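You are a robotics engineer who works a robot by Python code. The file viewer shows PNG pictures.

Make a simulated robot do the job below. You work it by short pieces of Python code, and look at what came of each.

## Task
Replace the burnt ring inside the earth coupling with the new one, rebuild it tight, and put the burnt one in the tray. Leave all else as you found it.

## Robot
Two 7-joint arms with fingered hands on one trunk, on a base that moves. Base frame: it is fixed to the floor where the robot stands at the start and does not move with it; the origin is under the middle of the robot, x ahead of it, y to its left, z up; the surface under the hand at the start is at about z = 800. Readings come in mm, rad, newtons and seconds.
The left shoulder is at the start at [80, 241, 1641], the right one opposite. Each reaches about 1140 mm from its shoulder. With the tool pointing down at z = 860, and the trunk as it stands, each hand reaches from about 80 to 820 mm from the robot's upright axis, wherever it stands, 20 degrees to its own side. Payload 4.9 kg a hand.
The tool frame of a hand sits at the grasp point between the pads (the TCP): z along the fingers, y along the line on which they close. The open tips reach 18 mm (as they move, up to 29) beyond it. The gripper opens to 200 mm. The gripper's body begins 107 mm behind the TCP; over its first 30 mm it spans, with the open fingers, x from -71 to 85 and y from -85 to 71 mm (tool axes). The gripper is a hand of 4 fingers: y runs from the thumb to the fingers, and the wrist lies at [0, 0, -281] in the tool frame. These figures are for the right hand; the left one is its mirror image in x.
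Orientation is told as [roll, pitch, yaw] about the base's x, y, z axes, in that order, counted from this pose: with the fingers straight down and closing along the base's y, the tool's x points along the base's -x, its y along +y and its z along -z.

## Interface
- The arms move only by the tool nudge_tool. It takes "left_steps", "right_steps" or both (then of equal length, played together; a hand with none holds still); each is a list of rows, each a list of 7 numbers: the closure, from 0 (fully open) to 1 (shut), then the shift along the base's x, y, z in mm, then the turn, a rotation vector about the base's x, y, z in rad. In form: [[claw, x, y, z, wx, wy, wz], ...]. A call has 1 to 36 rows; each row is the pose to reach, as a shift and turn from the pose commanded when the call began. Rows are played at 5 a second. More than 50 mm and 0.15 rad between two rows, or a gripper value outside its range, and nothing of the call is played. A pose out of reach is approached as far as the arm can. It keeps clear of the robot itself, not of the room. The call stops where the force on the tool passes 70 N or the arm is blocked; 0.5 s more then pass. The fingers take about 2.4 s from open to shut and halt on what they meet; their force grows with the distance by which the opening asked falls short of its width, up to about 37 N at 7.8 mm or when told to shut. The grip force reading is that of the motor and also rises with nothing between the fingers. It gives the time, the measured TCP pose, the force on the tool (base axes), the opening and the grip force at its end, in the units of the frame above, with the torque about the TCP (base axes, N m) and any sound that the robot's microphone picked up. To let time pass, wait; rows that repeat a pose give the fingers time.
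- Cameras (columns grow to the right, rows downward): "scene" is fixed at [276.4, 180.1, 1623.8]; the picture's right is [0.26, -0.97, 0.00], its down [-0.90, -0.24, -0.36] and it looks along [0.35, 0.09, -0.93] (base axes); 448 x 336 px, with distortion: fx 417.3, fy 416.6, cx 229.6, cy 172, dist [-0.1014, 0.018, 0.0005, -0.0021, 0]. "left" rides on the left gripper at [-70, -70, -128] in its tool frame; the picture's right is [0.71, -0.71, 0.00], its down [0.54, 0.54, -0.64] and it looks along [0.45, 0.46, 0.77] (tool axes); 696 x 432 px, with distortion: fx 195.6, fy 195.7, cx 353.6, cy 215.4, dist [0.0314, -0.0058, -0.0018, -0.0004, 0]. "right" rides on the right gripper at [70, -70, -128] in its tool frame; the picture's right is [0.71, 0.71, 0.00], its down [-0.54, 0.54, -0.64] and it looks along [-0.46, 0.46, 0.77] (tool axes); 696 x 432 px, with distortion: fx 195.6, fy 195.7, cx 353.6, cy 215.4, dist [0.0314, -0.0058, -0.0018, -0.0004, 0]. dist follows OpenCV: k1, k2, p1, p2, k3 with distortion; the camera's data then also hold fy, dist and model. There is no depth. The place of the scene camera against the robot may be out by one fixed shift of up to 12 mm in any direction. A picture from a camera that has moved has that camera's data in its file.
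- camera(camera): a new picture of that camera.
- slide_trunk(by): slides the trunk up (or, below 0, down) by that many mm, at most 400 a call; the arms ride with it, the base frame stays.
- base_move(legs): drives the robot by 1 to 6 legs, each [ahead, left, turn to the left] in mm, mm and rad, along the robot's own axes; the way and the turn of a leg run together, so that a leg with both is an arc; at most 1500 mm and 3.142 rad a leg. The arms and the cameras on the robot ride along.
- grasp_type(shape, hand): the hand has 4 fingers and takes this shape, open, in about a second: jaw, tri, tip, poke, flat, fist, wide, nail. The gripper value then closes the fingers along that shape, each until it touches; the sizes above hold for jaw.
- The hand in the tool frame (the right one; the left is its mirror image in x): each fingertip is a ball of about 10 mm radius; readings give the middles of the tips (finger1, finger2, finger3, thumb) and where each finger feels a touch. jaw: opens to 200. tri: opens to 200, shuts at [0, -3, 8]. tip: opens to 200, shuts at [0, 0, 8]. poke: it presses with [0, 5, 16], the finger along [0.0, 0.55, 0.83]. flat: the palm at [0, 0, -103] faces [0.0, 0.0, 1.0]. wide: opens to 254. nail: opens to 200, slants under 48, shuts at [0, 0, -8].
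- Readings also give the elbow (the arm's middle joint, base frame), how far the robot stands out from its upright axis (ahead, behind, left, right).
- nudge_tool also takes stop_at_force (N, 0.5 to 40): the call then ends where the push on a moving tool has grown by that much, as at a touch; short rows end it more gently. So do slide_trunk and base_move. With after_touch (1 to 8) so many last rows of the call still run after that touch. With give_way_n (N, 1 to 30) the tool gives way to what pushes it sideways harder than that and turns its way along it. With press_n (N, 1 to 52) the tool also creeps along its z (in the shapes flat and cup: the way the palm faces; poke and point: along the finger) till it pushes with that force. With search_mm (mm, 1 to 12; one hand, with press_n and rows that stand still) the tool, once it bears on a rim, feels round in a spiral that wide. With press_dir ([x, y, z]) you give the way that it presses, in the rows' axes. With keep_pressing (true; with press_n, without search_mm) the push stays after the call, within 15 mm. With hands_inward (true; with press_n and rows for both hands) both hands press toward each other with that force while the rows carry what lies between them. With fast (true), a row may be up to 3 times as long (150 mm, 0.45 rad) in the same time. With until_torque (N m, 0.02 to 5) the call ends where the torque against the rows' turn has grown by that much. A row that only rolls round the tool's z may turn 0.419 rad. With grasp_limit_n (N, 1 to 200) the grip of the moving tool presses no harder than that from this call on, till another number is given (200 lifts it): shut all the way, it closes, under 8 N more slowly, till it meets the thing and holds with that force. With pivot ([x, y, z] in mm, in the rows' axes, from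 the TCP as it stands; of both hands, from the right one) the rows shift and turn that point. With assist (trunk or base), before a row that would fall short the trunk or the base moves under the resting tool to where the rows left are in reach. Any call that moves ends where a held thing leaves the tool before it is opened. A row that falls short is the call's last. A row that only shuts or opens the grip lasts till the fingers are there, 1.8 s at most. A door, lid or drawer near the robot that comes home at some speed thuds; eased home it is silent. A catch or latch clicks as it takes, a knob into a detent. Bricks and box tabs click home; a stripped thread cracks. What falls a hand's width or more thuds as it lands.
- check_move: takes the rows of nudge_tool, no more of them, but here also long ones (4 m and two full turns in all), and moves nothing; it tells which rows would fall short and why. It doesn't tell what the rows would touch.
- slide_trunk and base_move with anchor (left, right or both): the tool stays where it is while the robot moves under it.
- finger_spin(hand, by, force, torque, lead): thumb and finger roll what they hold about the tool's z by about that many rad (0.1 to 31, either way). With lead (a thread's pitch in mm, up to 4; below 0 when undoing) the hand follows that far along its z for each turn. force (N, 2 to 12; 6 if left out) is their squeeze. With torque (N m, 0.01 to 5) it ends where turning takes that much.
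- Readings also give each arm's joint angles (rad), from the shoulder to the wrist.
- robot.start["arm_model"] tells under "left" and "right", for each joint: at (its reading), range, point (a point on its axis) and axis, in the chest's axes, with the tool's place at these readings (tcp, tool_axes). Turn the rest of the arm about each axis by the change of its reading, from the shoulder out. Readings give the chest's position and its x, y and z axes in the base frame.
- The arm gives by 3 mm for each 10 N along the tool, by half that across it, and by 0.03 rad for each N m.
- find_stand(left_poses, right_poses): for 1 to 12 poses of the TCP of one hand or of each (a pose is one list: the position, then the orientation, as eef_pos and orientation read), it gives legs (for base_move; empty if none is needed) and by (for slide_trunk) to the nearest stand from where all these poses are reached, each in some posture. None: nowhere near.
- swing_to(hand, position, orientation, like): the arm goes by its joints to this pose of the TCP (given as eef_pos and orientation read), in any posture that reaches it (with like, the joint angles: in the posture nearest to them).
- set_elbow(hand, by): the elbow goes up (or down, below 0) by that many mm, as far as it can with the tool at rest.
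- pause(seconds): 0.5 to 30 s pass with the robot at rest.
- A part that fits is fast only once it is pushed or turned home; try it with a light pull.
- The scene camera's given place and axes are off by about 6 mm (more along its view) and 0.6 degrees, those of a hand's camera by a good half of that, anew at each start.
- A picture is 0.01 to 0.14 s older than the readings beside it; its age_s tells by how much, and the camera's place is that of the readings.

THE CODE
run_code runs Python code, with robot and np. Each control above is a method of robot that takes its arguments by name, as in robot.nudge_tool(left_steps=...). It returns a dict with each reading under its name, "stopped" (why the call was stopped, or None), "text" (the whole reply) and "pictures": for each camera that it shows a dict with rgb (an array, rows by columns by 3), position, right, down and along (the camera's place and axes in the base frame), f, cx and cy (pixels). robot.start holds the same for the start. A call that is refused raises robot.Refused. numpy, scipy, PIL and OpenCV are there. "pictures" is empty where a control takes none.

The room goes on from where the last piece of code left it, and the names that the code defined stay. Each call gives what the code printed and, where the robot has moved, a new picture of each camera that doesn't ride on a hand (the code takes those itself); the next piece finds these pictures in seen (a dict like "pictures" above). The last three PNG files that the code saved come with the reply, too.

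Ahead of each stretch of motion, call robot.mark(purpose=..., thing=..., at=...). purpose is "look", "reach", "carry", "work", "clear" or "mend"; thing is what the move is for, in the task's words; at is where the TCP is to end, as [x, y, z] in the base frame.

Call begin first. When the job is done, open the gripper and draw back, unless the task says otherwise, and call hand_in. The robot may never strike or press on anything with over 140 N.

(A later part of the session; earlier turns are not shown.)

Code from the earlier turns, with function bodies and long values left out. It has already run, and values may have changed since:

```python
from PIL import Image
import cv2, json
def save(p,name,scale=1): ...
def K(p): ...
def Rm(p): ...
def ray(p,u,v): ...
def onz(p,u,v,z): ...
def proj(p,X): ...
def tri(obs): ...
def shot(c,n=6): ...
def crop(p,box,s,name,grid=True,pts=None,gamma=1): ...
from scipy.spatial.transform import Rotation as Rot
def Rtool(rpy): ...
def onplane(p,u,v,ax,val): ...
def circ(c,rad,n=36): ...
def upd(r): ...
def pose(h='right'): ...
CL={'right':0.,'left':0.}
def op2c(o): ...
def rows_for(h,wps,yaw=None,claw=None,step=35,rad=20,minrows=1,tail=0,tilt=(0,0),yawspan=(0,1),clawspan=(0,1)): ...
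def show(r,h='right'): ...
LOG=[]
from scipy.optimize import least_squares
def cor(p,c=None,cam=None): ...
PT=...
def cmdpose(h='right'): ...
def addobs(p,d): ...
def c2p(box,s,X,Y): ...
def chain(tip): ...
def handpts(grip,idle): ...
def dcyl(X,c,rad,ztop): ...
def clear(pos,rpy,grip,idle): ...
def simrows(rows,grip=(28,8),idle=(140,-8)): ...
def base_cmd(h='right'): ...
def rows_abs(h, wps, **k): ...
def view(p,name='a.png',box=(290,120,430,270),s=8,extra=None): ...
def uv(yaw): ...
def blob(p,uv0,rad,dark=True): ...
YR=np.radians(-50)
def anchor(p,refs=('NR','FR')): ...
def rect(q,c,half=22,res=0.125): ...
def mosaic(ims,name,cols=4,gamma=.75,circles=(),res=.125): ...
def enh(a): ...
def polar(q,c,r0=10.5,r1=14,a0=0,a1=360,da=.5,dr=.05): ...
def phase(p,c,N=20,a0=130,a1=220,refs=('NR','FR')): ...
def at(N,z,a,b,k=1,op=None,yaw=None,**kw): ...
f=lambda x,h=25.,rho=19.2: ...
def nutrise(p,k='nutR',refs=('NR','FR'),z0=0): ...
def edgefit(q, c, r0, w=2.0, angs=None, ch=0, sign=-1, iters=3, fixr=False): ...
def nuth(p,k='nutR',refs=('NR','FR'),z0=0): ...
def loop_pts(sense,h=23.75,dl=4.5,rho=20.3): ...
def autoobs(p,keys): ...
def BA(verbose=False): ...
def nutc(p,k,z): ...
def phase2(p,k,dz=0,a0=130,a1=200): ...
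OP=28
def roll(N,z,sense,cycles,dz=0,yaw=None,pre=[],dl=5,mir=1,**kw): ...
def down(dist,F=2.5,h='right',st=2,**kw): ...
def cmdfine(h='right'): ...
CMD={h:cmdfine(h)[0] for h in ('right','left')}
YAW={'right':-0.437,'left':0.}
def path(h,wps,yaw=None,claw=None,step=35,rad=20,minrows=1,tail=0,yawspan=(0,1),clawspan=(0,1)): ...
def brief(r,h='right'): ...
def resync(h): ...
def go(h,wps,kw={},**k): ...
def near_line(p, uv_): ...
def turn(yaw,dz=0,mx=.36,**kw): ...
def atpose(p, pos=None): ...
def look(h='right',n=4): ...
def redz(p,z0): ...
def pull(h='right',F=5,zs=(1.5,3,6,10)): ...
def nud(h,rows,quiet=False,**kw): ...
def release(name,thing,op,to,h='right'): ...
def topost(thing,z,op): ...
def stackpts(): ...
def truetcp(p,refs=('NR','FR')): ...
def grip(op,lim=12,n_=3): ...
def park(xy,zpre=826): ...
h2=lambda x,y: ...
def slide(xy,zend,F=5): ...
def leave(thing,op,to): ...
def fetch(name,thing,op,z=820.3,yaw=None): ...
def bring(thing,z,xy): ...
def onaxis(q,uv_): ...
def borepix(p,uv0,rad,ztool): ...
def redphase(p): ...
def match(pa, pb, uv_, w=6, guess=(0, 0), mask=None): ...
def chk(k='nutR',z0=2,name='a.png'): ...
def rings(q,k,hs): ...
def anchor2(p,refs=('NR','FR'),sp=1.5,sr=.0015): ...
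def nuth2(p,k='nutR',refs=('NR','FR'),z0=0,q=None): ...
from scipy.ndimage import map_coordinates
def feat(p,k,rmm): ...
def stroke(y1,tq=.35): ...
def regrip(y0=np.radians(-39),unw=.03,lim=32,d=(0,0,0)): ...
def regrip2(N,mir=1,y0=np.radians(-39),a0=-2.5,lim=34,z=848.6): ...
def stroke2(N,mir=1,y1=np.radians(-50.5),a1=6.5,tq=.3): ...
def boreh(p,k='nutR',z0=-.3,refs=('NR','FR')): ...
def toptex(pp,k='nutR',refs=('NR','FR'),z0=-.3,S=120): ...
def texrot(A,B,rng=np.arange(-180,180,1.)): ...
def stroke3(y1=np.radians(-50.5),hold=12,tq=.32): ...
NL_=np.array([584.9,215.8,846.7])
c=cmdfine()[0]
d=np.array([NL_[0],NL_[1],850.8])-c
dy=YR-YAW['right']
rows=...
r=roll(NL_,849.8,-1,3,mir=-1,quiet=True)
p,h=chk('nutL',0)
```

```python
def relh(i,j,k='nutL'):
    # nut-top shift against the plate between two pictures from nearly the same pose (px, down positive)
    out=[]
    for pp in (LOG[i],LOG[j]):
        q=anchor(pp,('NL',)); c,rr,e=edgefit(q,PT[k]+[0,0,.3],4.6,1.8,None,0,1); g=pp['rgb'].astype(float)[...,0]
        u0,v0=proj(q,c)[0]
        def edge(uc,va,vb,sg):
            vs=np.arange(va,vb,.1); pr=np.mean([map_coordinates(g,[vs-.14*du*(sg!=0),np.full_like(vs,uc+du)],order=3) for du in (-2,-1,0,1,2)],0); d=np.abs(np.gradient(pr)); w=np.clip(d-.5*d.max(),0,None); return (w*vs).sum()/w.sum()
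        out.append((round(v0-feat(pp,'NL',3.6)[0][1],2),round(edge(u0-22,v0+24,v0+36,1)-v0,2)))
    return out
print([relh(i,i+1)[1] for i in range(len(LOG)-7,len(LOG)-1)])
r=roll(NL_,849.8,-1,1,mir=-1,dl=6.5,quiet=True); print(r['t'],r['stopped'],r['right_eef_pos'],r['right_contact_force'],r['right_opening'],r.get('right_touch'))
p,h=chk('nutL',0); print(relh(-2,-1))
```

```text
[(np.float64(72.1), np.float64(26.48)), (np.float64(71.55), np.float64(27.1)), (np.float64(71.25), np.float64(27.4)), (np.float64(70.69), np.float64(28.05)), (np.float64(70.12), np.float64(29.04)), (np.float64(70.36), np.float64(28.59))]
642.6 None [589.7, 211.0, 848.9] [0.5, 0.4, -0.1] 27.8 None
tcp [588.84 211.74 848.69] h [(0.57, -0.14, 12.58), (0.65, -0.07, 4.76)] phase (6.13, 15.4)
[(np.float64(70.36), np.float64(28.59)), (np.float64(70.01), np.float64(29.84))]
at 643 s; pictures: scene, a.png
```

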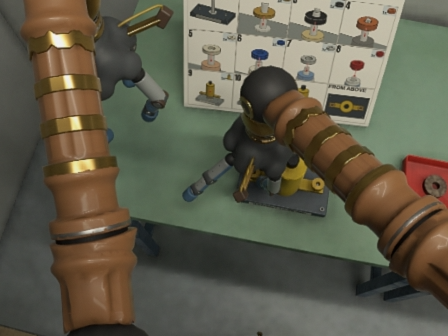

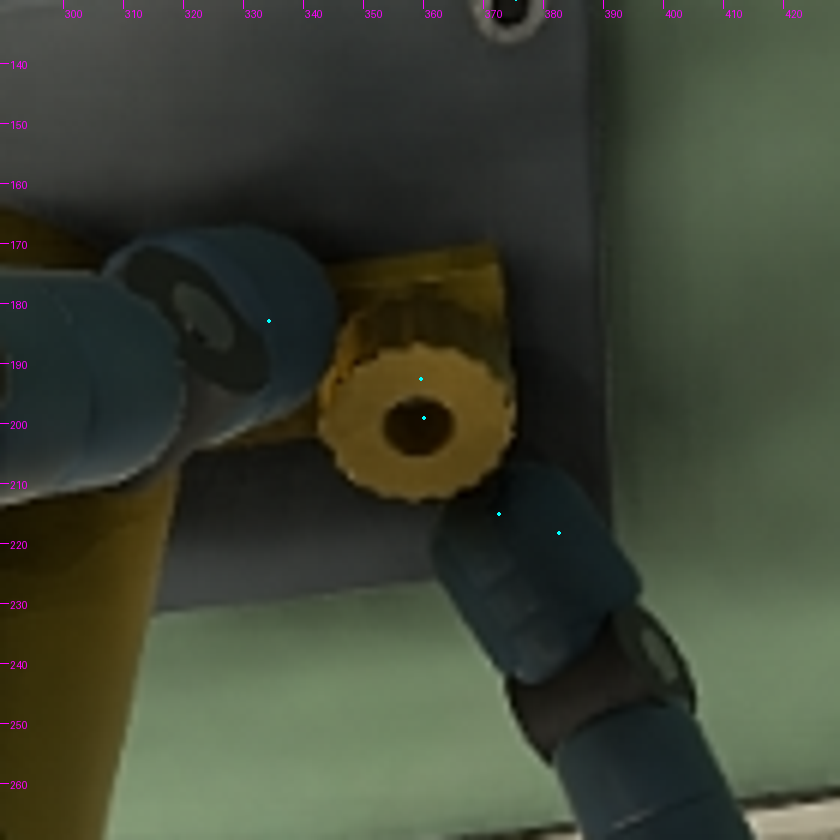

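```python
ref=LOG[-2]; qr=anchor(ref,('NL',))
save(ref,'b.png',1.5)
def grayf(p): return cv2.GaussianBlur(p['rgb'].astype(np.float32).mean(2),(0,0),.6)
segs=[((391.3,140),(392.5,170),820),((392.6,175),(394,215),820),((322,231.3),(356,226.6),820),((352,176.6),(373,174.2),828.5),((375.6,177),(376.6,186),828.5),((270,128.5),(350,117),820)]
crop(ref,(260,100,420,250),6,'a.png',pts=np.array([s[i] for s in segs for i in (0,1)]),gamma=.6)
```

```text
at 643 s; pictures: b.png, a.png
```

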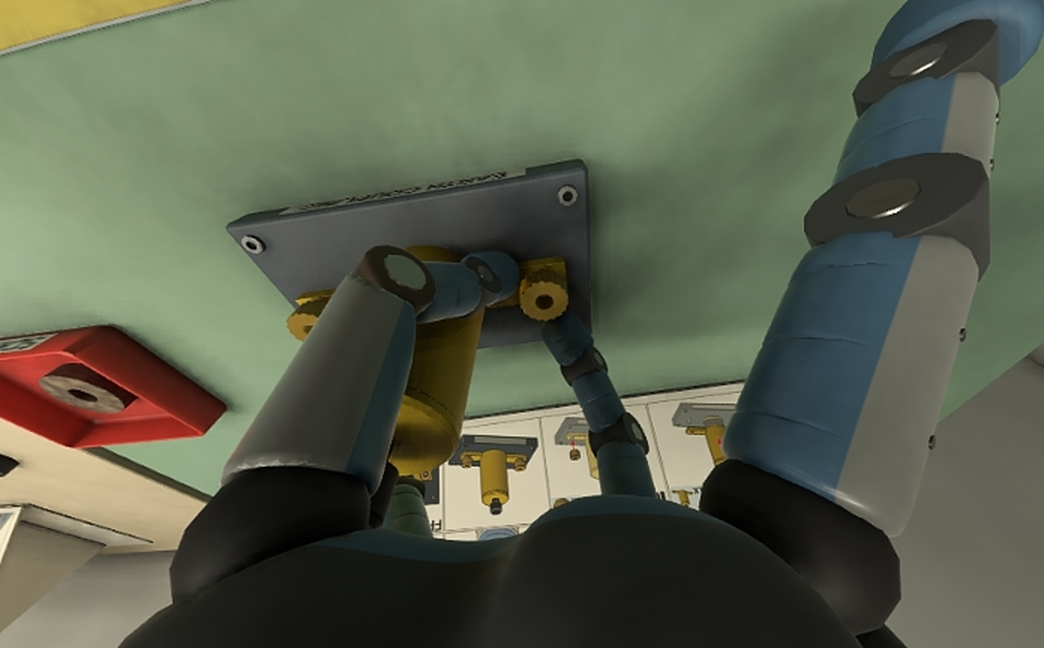

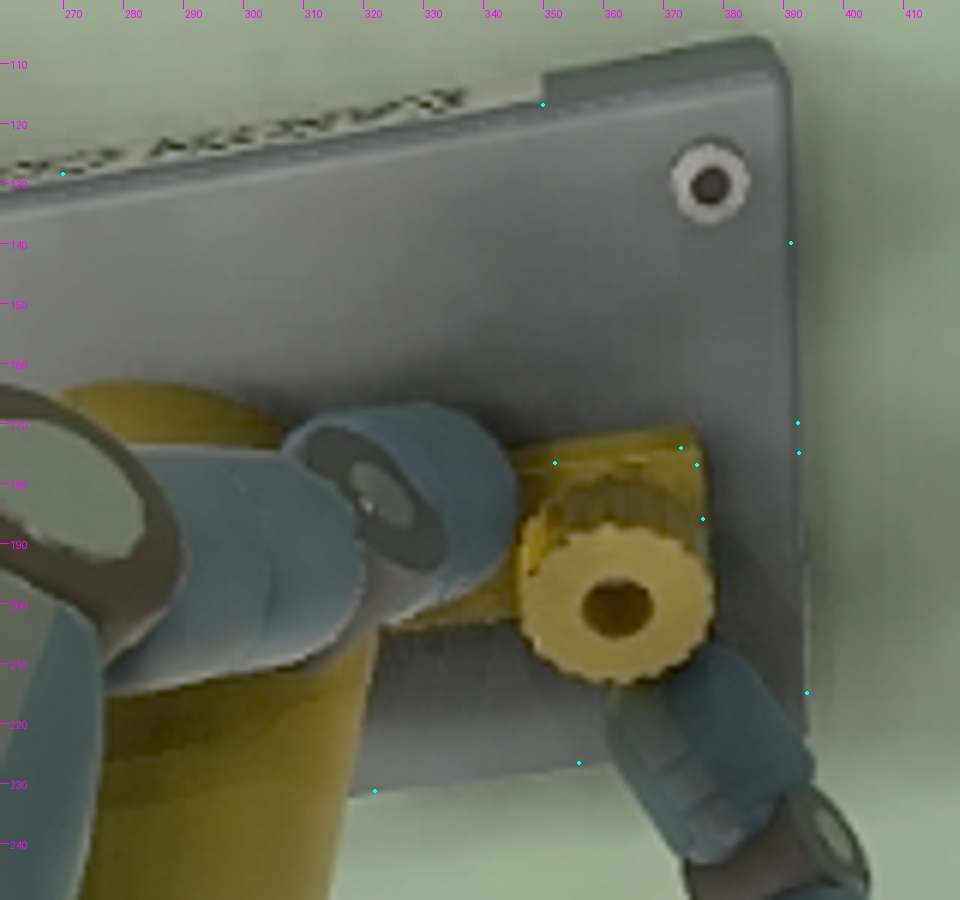

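```python
qr=anchor(ref,('NL','NR')); gr=grayf(ref)
def patch(u0,u1,v0,v1,z):
    U,V=np.meshgrid(np.arange(u0,u1+1.),np.arange(v0,v1+1.)); X=np.array([onz(qr,u,v,z) for u,v in zip(U.ravel(),V.ravel())]); return X,gr[V.astype(int),U.astype(int)].ravel()
PAT=[patch(371,385,123,138,823.6),patch(161,175,156,170,823.6),patch(324,352,224,234,820),patch(388,396,135,165,819),patch(300,345,112,126,810),patch(352,378,167,177,825)]
def align(pp):
    q=anchor(pp,('NL','NR')); g=grayf(pp); q0=cor(pp)
    def mk(x):
        q2=dict(q); q2['position']=q['position']+x[:3]; q2['right'],q2['down'],q2['along']=Rot.from_rotvec(x[3:6]).as_matrix()@Rm(q); return q2
    def f(x):
        q2=mk(x); out=[]
        for X,t in PAT:
            m=proj(q2,X); s=map_coordinates(g,[m[:,1],m[:,0]],order=3); s=(s-s.mean())/s.std(); out.append((s-(t-t.mean())/t.std())*2)
        return np.concatenate(out+[x[:3]/1.5,x[3:]/.004])
    s=least_squares(f,np.zeros(6),x_scale=[1,1,1,.005,.005,.005],diff_step=None,jac='3-point'); return mk(s.x)
for i in list(range(len(LOG)-8,len(LOG)))+[32,33,34,37,38]:
    pp=LOG[i]; q=align(pp); z0=nuth(pp,'nutL',('NL','NR'),2)[1][0]; z0=nuth(pp,'nutL',('NL','NR'),z0)[1][0]
    print(i,nuth2(pp,'nutL',z0=z0,q=q),nuth(pp,'nutL',('NL','NR'),z0),phase2(pp,'nutL',z0))
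```

```text
172 [(3.14, -0.28, 12.37), (3.03, -0.17, 4.71)] [(4.05, -0.06, 12.35), (3.96, 0.08, 4.71)] (10.13, 4.4)
173 [(2.84, -0.18, 12.6), (2.9, -0.08, 4.72)] [(2.93, -0.05, 12.57), (3.0, 0.06, 4.71)] (5.52, 7.9)
174 [(2.45, -0.41, 12.49), (2.49, -0.03, 4.8)] [(2.14, -0.27, 12.48), (2.19, 0.12, 4.8)] (6.74, 6.8)
175 [(2.07, -0.36, 12.52), (2.21, -0.17, 4.81)] [(1.57, -0.21, 12.47), (1.72, 0.02, 4.8)] (7.18, 11.4)
176 [(0.89, -0.19, 12.5), (1.06, 0.14, 4.82)] [(0.91, -0.19, 12.49), (1.07, 0.15, 4.81)] (5.57, 11.3)
177 [(0.21, -0.15, 12.52), (0.26, 0.1, 4.78)] [(0.34, -0.13, 12.53), (0.38, 0.11, 4.78)] (7.87, 6.7)
178 [(-0.01, -0.16, 12.53), (0.14, 0.04, 4.8)] [(-0.01, -0.16, 12.53), (0.14, 0.04, 4.8)] (6.26, 1.9)
179 [(-0.43, -0.2, 12.58), (-0.37, -0.13, 4.75)] [(0.24, -0.07, 12.55), (0.32, -0.0, 4.75)] (6.07, 15.3)
32 [(-0.83, -0.66, 12.46), (-0.79, -0.46, 4.73)] [(0.31, -0.08, 12.45), (0.38, 0.14, 4.74)] (4.69, 6.7)
33 [(0.67, -0.62, 12.42), (0.81, -0.58, 4.82)] [(0.45, -0.09, 12.46), (0.59, -0.04, 4.84)] (5.67, 7.6)
34 [(1.27, -0.66, 12.42), (1.33, -0.46, 4.81)] [(0.1, -0.12, 12.49), (0.12, 0.06, 4.82)] (5.39, 10.9)
37 [(0.36, -0.06, 12.48), (0.51, 0.22, 4.77)] [(1.01, -0.09, 12.47), (1.18, 0.19, 4.77)] (6.38, 19.1)
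38 [(0.95, -0.07, 12.56), (1.15, 0.25, 4.79)] [(1.68, -0.28, 12.56), (1.92, 0.06, 4.79)] (5.9, 12.5)
at 643 s; pictures: none, as the robot has not moved
```

```python
def chk(k='nutR',z0=2,name='a.png'):
    refs=('NR','FR') if k=='nutR' else ('NL','NR')
    p=look('right',8); h=nuth(p,k,refs,z0); c=nutc(p,k,PT[k][2]+h[0][0])
    print('tcp',truetcp(p,refs)[0].round(2),'h',h,'phase',phase2(p,k,h[0][0]),phase2(p,k,h[0][0],150,215),'px',proj(cor(p),c)[0].round(1)); view(p,name,box=(290,130,430,270),s=6); return p,h
NLc=np.array([585.1,215.9]); Y0=np.radians(-40.5); u0,v0=uv(Y0)
c=cmdfine()[0]; CMD['right']=c; d=np.array([*NLc,848.6])-0.5*v0-c; dy=Y0-YAW['right']
rows=[[op2c(31),*(d*.6),0,0,dy*.1],[op2c(31),*d,0,0,dy*.55],[op2c(31),*d,0,0,dy],[op2c(14),*d,0,0,dy],[op2c(14),*d,0,0,dy]]
cl_=simrows(rows,(26,8),(145,-12)); print(cl_.round(1)); assert cl_.min()>2
r=nud('right',rows,grasp_limit_n=32); p,h=chk('nutL',0,'a.png')
r=stroke2(NLc,y1=np.radians(-50),a1=1.5); p,h=chk('nutL',0,'b.png')
```

```text
[7.9 7.6 4.1 4.1 4.1]
t 645.1 |  | pos [584.8, 217.1, 847.1] cmd [585.48 215.58 848.6 ] ori [-0.002, 0.003, -0.709] F [-0.8, -0.6, -0.4] [-0.88, -0.65, 0.39] M [0.0, 0.0, 0.0] open 23.3 ff 32.0
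    touch [None, [0.0, 12.4, 6.9], None, [-0.1, -12.7, 7.3]]
tcp [585.48 217.17 846.67] h [(0.08, -0.23, 12.54), (0.32, -0.07, 4.72)] phase (1.97, 13.8) (3.31, 15.0) px [353.8 207.8]
[6.8 8.7 8.5 6.2 3.9 3.9 3.9]
t 646.7 |  | pos [585.1, 216.9, 847.2] cmd [584.14 217.05 848.6 ] ori [-0.001, -0.004, -0.869] F [2.2, -5.1, 0.1] [1.17, -4.83, -0.12] M [-0.05, 0.0, 0.13] open 23.3 ff 32.3
    touch [None, [1.3, 11.4, 6.5], None, [-0.2, -12.6, 7.2]]
[[116.1, 0.2, 6.4], [2.5, 17.9, 7.4], [-116.7, -0.1, 5.9], [0.2, -19.5, 7.6]] F along v -5.3
tcp [586.46 217.35 846.54] h [(-0.0, -0.15, 12.46), (0.0, 0.09, 4.79)] phase (8.3, 11.7) (8.55, 12.3) px [354.  207.2]
at 647 s; pictures: scene, a.png, b.png
```

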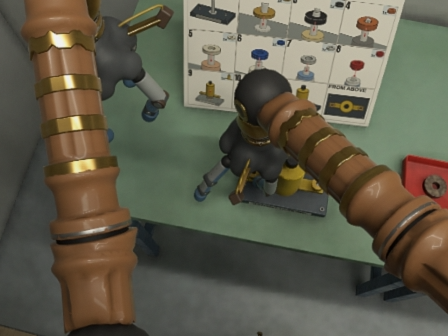

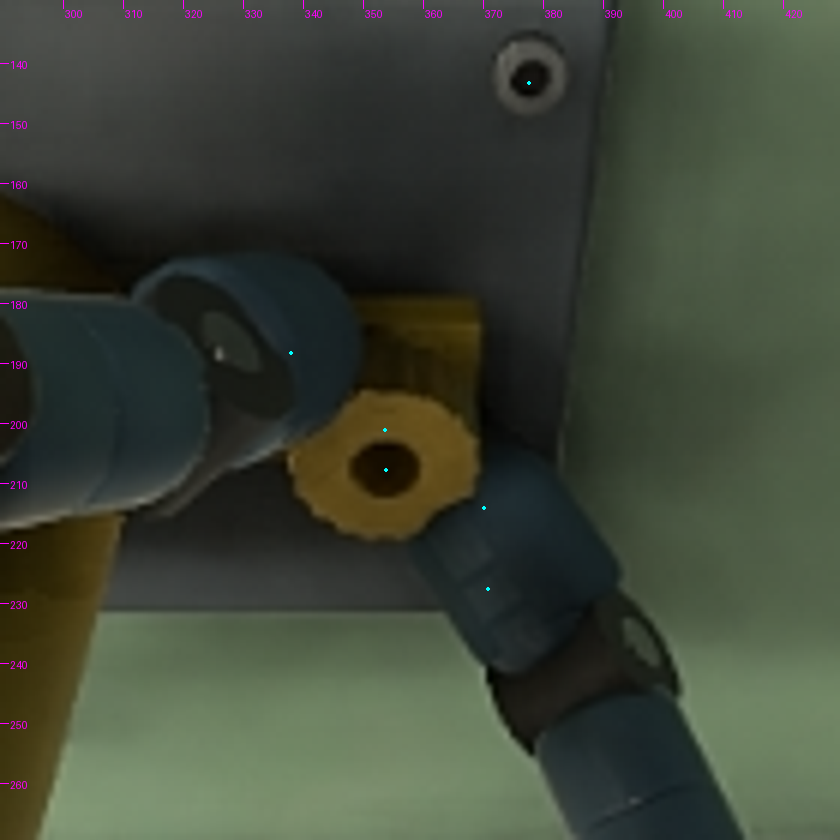

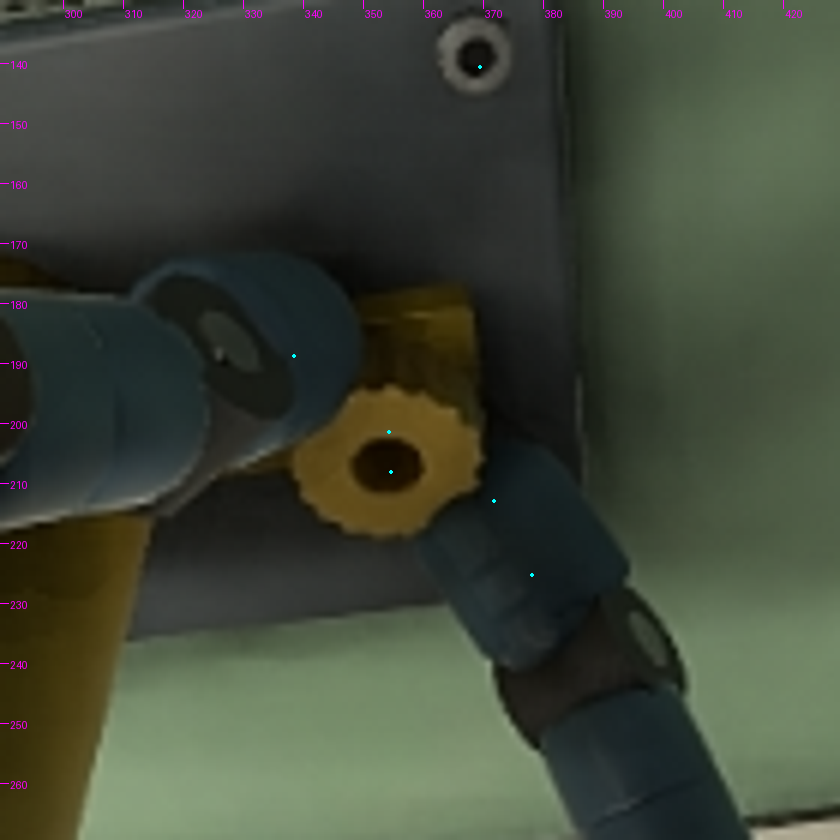

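```python
u_,v_=uv(YAW['right'])
rows=[[CL['right'],*(v_*a),0,0,0] for a in (1.7,3.4,5,5)]
print(simrows([[w[0],*(np.array(w[1:4])*.7),0,0,0] for w in rows],(19,7),(116,6)).round(1))
r=nud('right',rows,stop_at_force=16); print(r['right_fingertips'], 'F along v',np.dot(r['right_contact_force'],v_))
p,h=chk('nutL',0,'b.png')
```

```text
[4.6 4.1 3.6 3.6]
t 647.9 |  | pos [582.7, 218.8, 847.6] cmd [580.92 220.88 848.6 ] ori [-0.001, -0.005, -0.867] F [5.4, -8.0, 0.5]  M [-0.09, 0.0, 0.17] open 23.2 ff 32.2
    touch [None, [-3.1, 11.8, 7.5], None, [0.6, -12.6, 7.0]]
[[115.2, -0.1, 6.7], [-3.7, 17.2, 7.5], [-115.9, 0.1, 6.4], [0.2, -19.5, 7.6]] F along v -9.599408637259137
tcp [583.73 219.02 847.97] h [(-0.06, -0.26, 12.39), (-0.28, 0.07, 4.73)] phase (6.76, 5.6) (5.89, 6.4) px [351.  209.6]
at 648 s; pictures: scene, b.png
```

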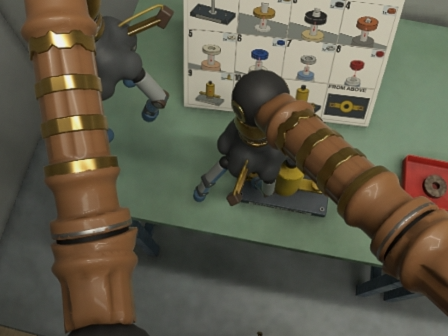

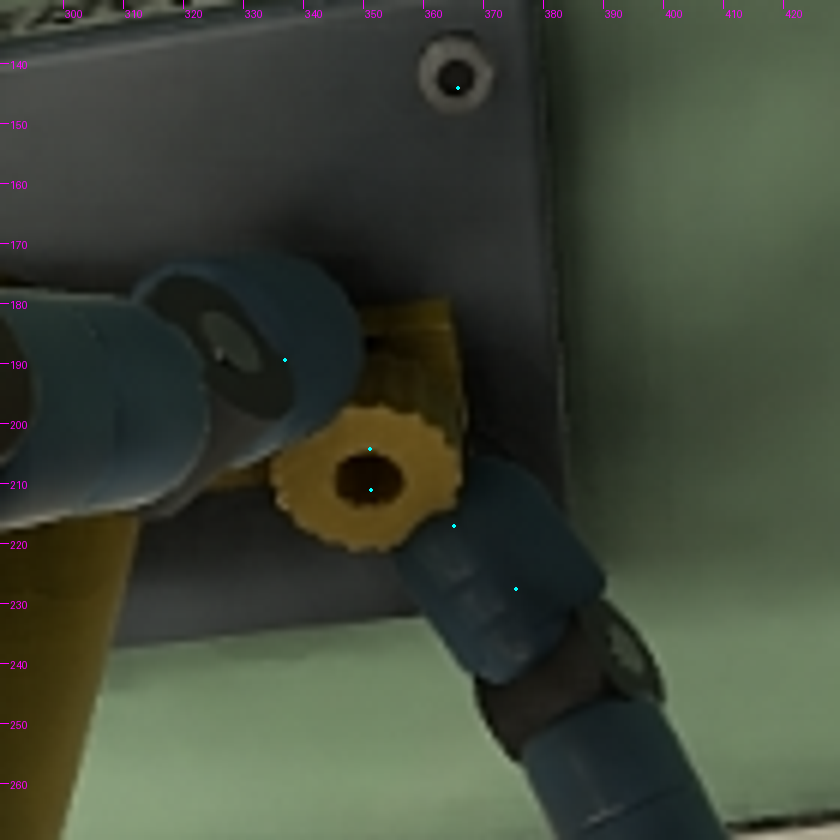

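```python
robot.mark(purpose="clear",thing="left knurled nut of the earth coupling",at=[480,-120,1060])
r=nud('right',[[op2c(26),*(-2*v_),0,0,0],[op2c(34),*(-4.5*v_),0,0,.03],[op2c(34),*(-4.5*v_),0,0,.05]]); 
p,h=chk('nutL',0,'b.png'); LDONE=p
print(robot.start['right_eef_pos'],robot.start['left_eef_pos'],robot.start['right_orientation'])
CMD['right']=cmdfine()[0]
rows=path('right',[[584.5,220,880],[584,224,1000],[540,60,1040],[480,-120,1060]],yaw=0.,claw=0.,rad=30,step=38,yawspan=(.45,1),clawspan=(.5,1))
cl_=simrows(rows,(27,8),(145,-12)); print(len(rows),cl_.round(1)); print((np.array(rows)[:,1:4]+CMD['right']).round(0).tolist(),np.array(rows)[:,0].round(2)); print(robot.check_move(right_steps=rows)['text'][:300])
```

```text
t 649.1 |  | pos [585.3, 216.9, 848.8] cmd [583.81 217.43 848.6 ] ori [0.0, 0.003, -0.825] F [-0.4, 0.0, 0.1]  M [0.0, -0.01, -0.01] open 33.5 ff 0.0
tcp [585.83 216.62 849.23] h [(0.03, -0.29, 12.45), (0.09, 0.0, 4.73)] phase (4.92, 6.8) (5.16, 6.6) px [351.9 207.1]
[585.2, -45.2, 982.7] [554.0, 451.9, 1055.2] [-0.002, 0.001, 0.0]
17 [ 10.4  11.3  12.1  20.6  40.5  50.2  54.7  57.9  69.6  91.7 117.1 142.4 168.9 194.9 218.1 237.9 254.4]
[[584.0, 219.0, 866.0], [584.0, 220.0, 888.0], [584.0, 221.0, 914.0], [584.0, 222.0, 944.0], [584.0, 223.0, 976.0], [579.0, 205.0, 1003.0], [570.0, 172.0, 1013.0], [561.0, 137.0, 1021.0], [551.0, 102.0, 1030.0], [542.0, 67.0, 1038.0], [531.0, 33.0, 1043.0], [520.0, 0.0, 1047.0], [510.0, -30.0, 1050.0], [501.0, -58.0, 1053.0], [492.0, -83.0, 1056.0], [485.0, -104.0, 1058.0], [480.0, -120.0, 1060.0]] [0.83 0.83 0.83 0.83 0.83 0.83 0.83 0.83 0.78 0.68 0.59 0.49 0.39 0.29 0.2  0.1  0.  ]
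every row is in reach
right fingertips at the last pose, as now bent (base frame): [[358.0, -120.0, 1057.0], [482.0, -95.0, 1053.0], [604.0, -120.0, 1058.0], [480.0, -145.0, 1053.0]]
at 649 s; pictures: scene, b.png
```

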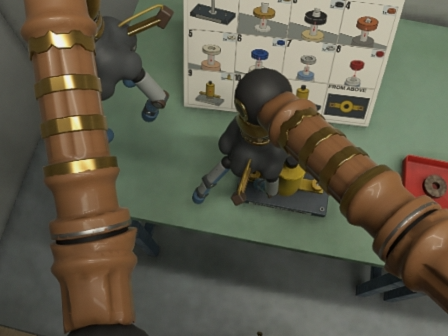

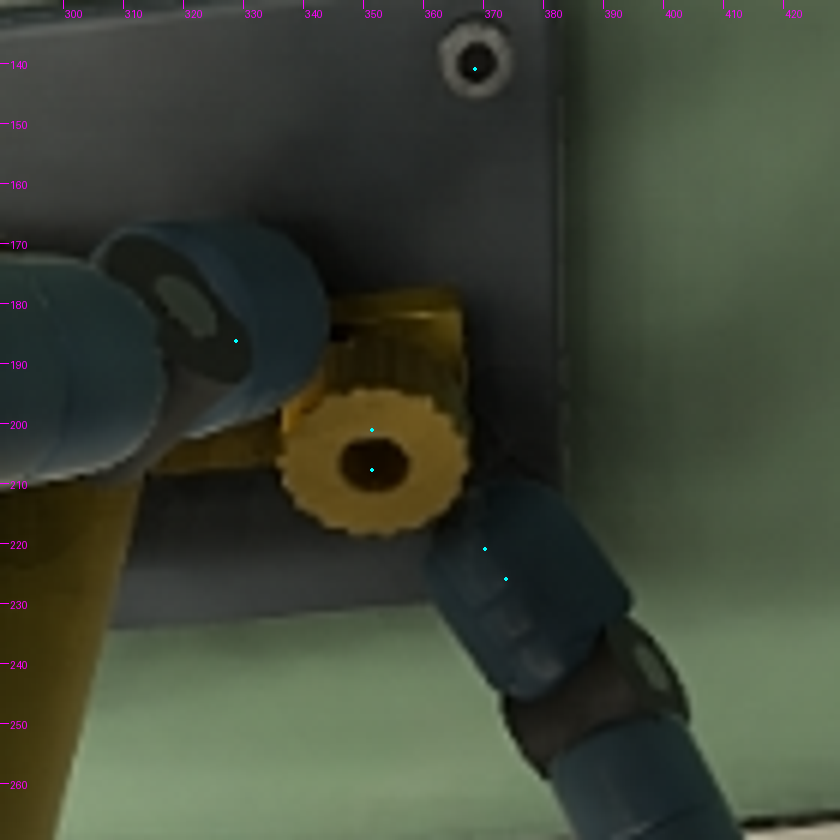

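```python
r=nud('right',rows)
ps=shot('scene',8); crop(ps,(170,0,448,280),4,'a.png',grid=False)
p=look('right',8); save(p,'b.png',1.7)
pl=look('left',6); save(pl,'c.png',1.5)
print(r['left_eef_pos'],r['left_opening'],r['right_opening'])
```

```text
t 658.3 |  | pos [479.7, -120.3, 1060.1] cmd [ 480. -120. 1060.] ori [0.007, 0.0, 0.002] F [-0.6, -0.4, 0.7]  M [-0.01, 0.02, -0.02] open 199.9 ff 0.1
[559.7, 449.7, 1050.6] 82.5 199.9
at 658 s; pictures: scene, a.png, b.png, c.png
```

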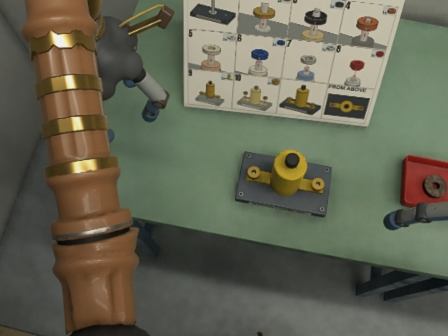

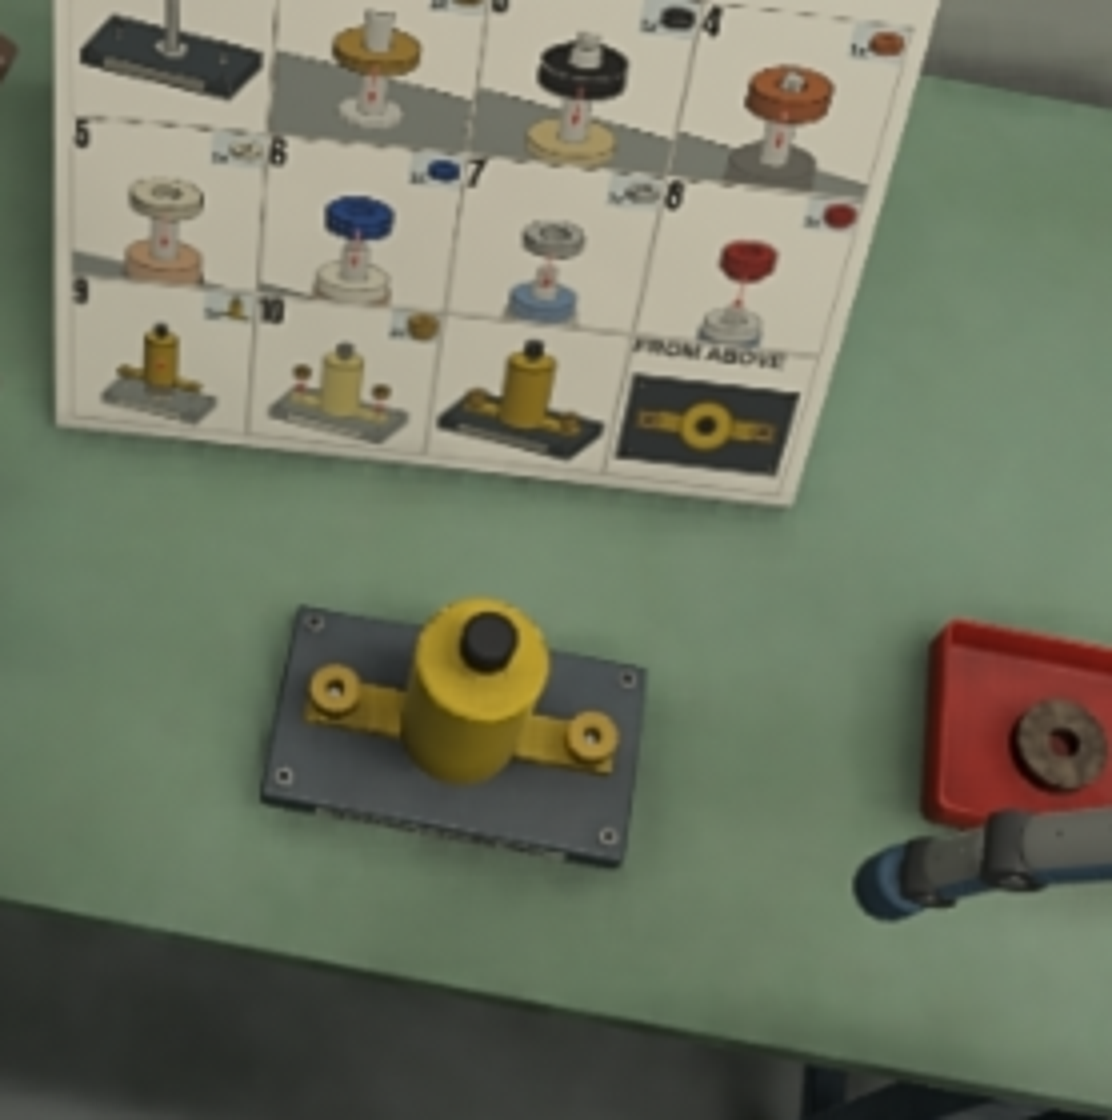

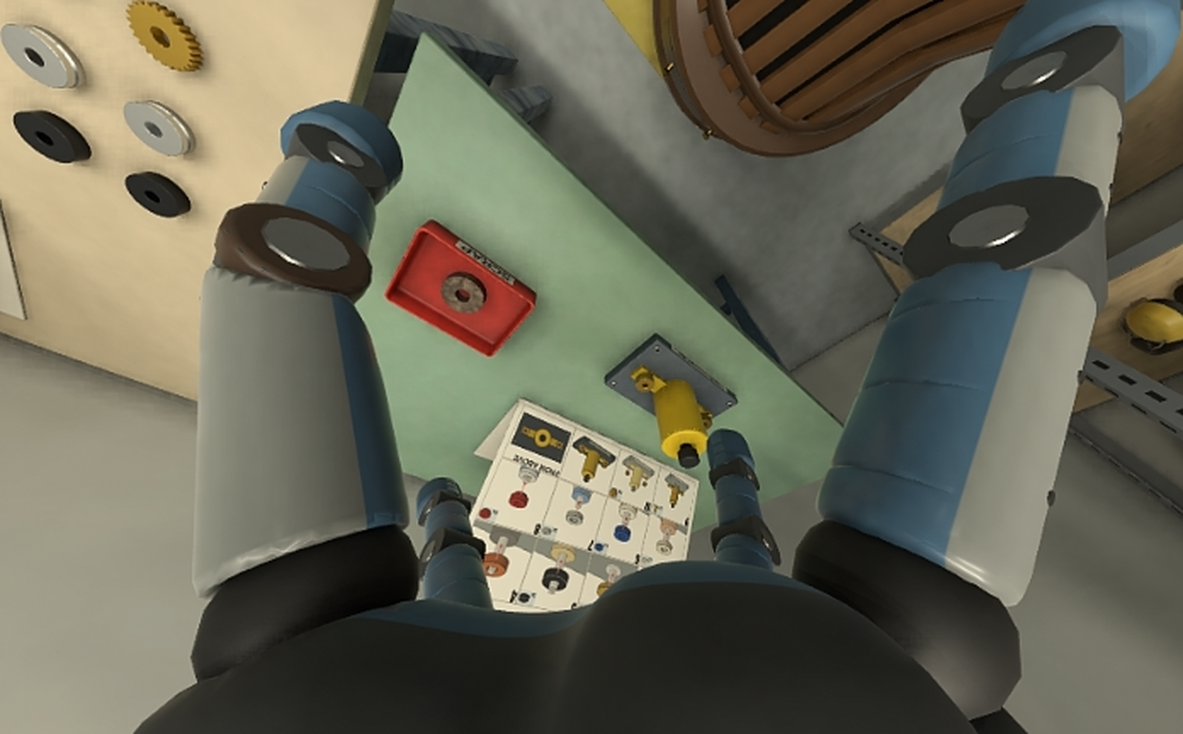

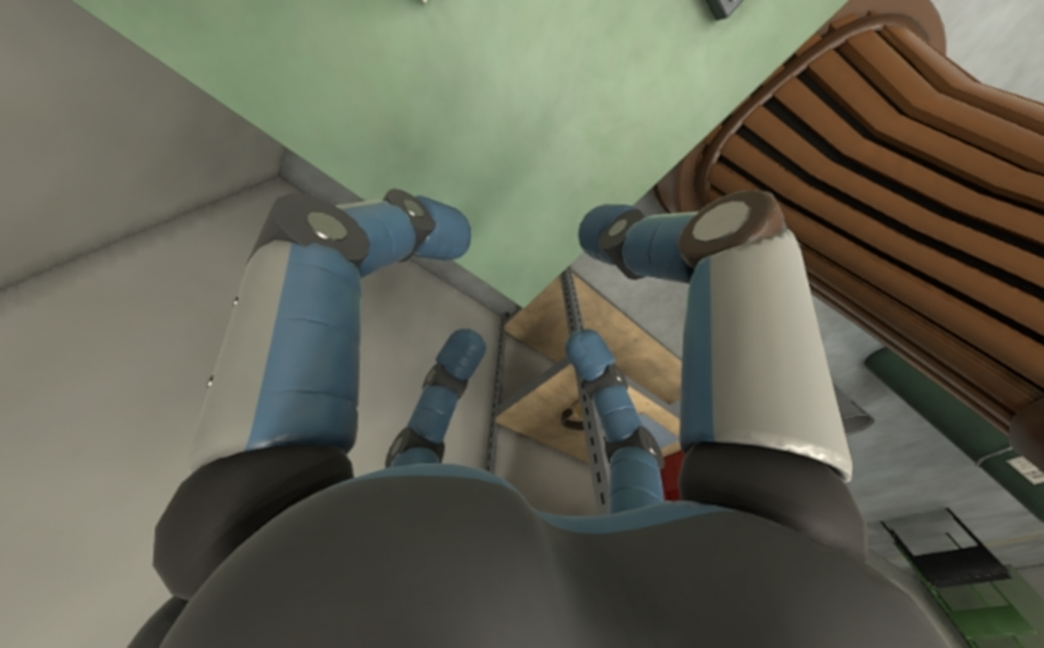

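```python
a=robot.start['pictures']['scene']['rgb']; b=ps['rgb']
Image.fromarray(np.hstack([cv2.resize(x,None,fx=2,fy=2,interpolation=cv2.INTER_CUBIC) for x in (a,b)])).save('a.png')
Image.fromarray(cv2.resize(((a.astype(int)+b)//2).astype(np.uint8),None,fx=3,fy=3,interpolation=cv2.INTER_CUBIC)).save('b.png')
Image.fromarray(robot.start['pictures']['right']['rgb']).resize((1183,734)).save('c.png') if 'right' in robot.start['pictures'] else None
```

```text
at 658 s; pictures: a.png, b.png, c.png
```

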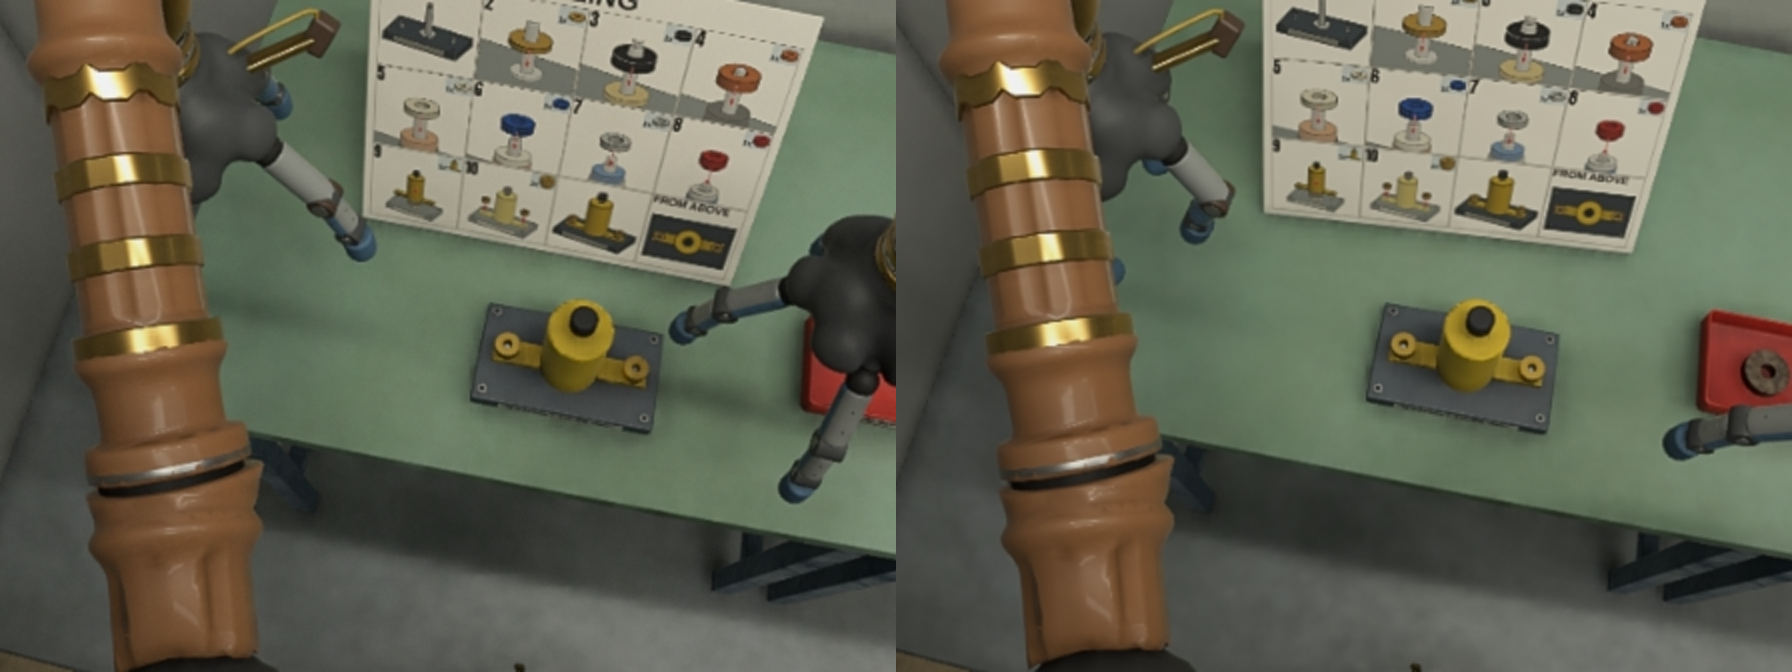

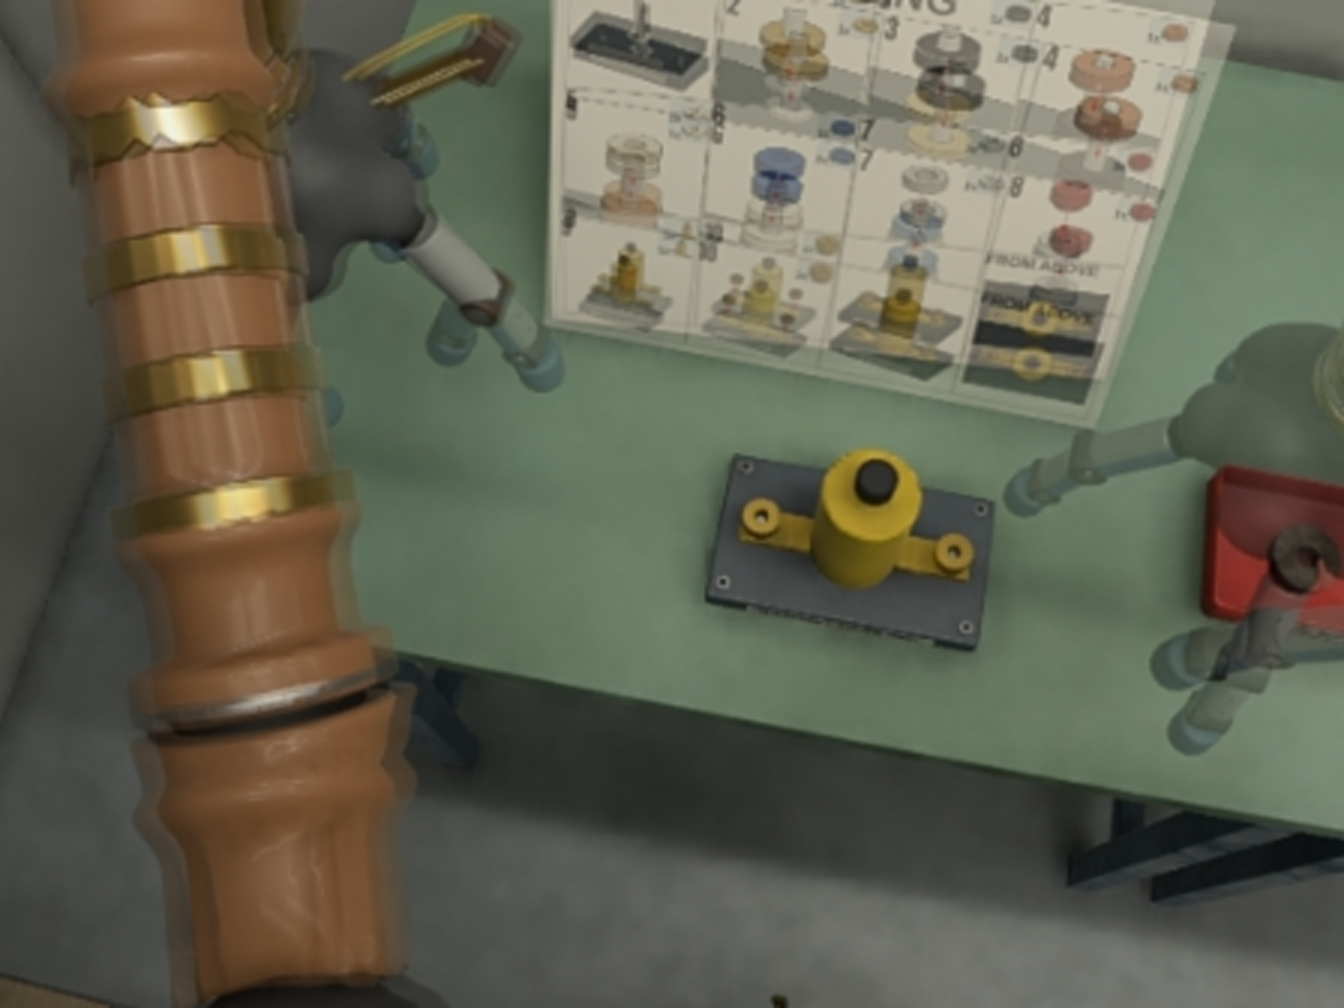

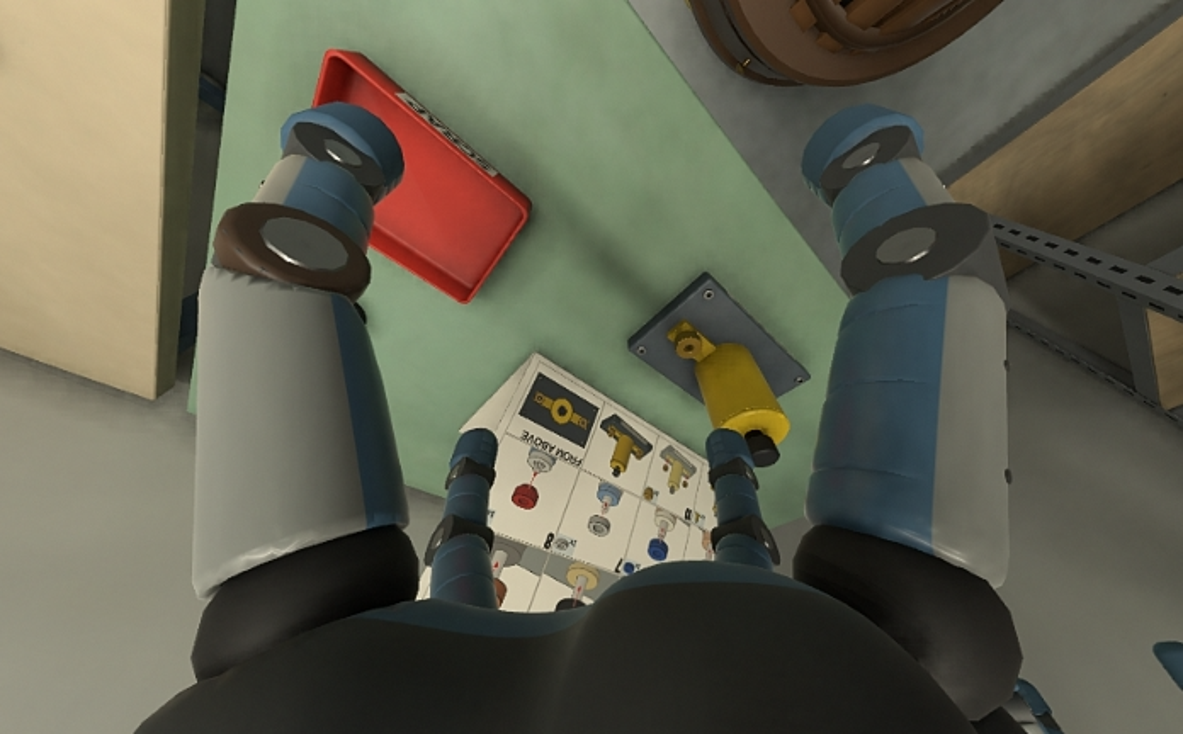

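Request:
hand_in()

```text
Handed in.
```

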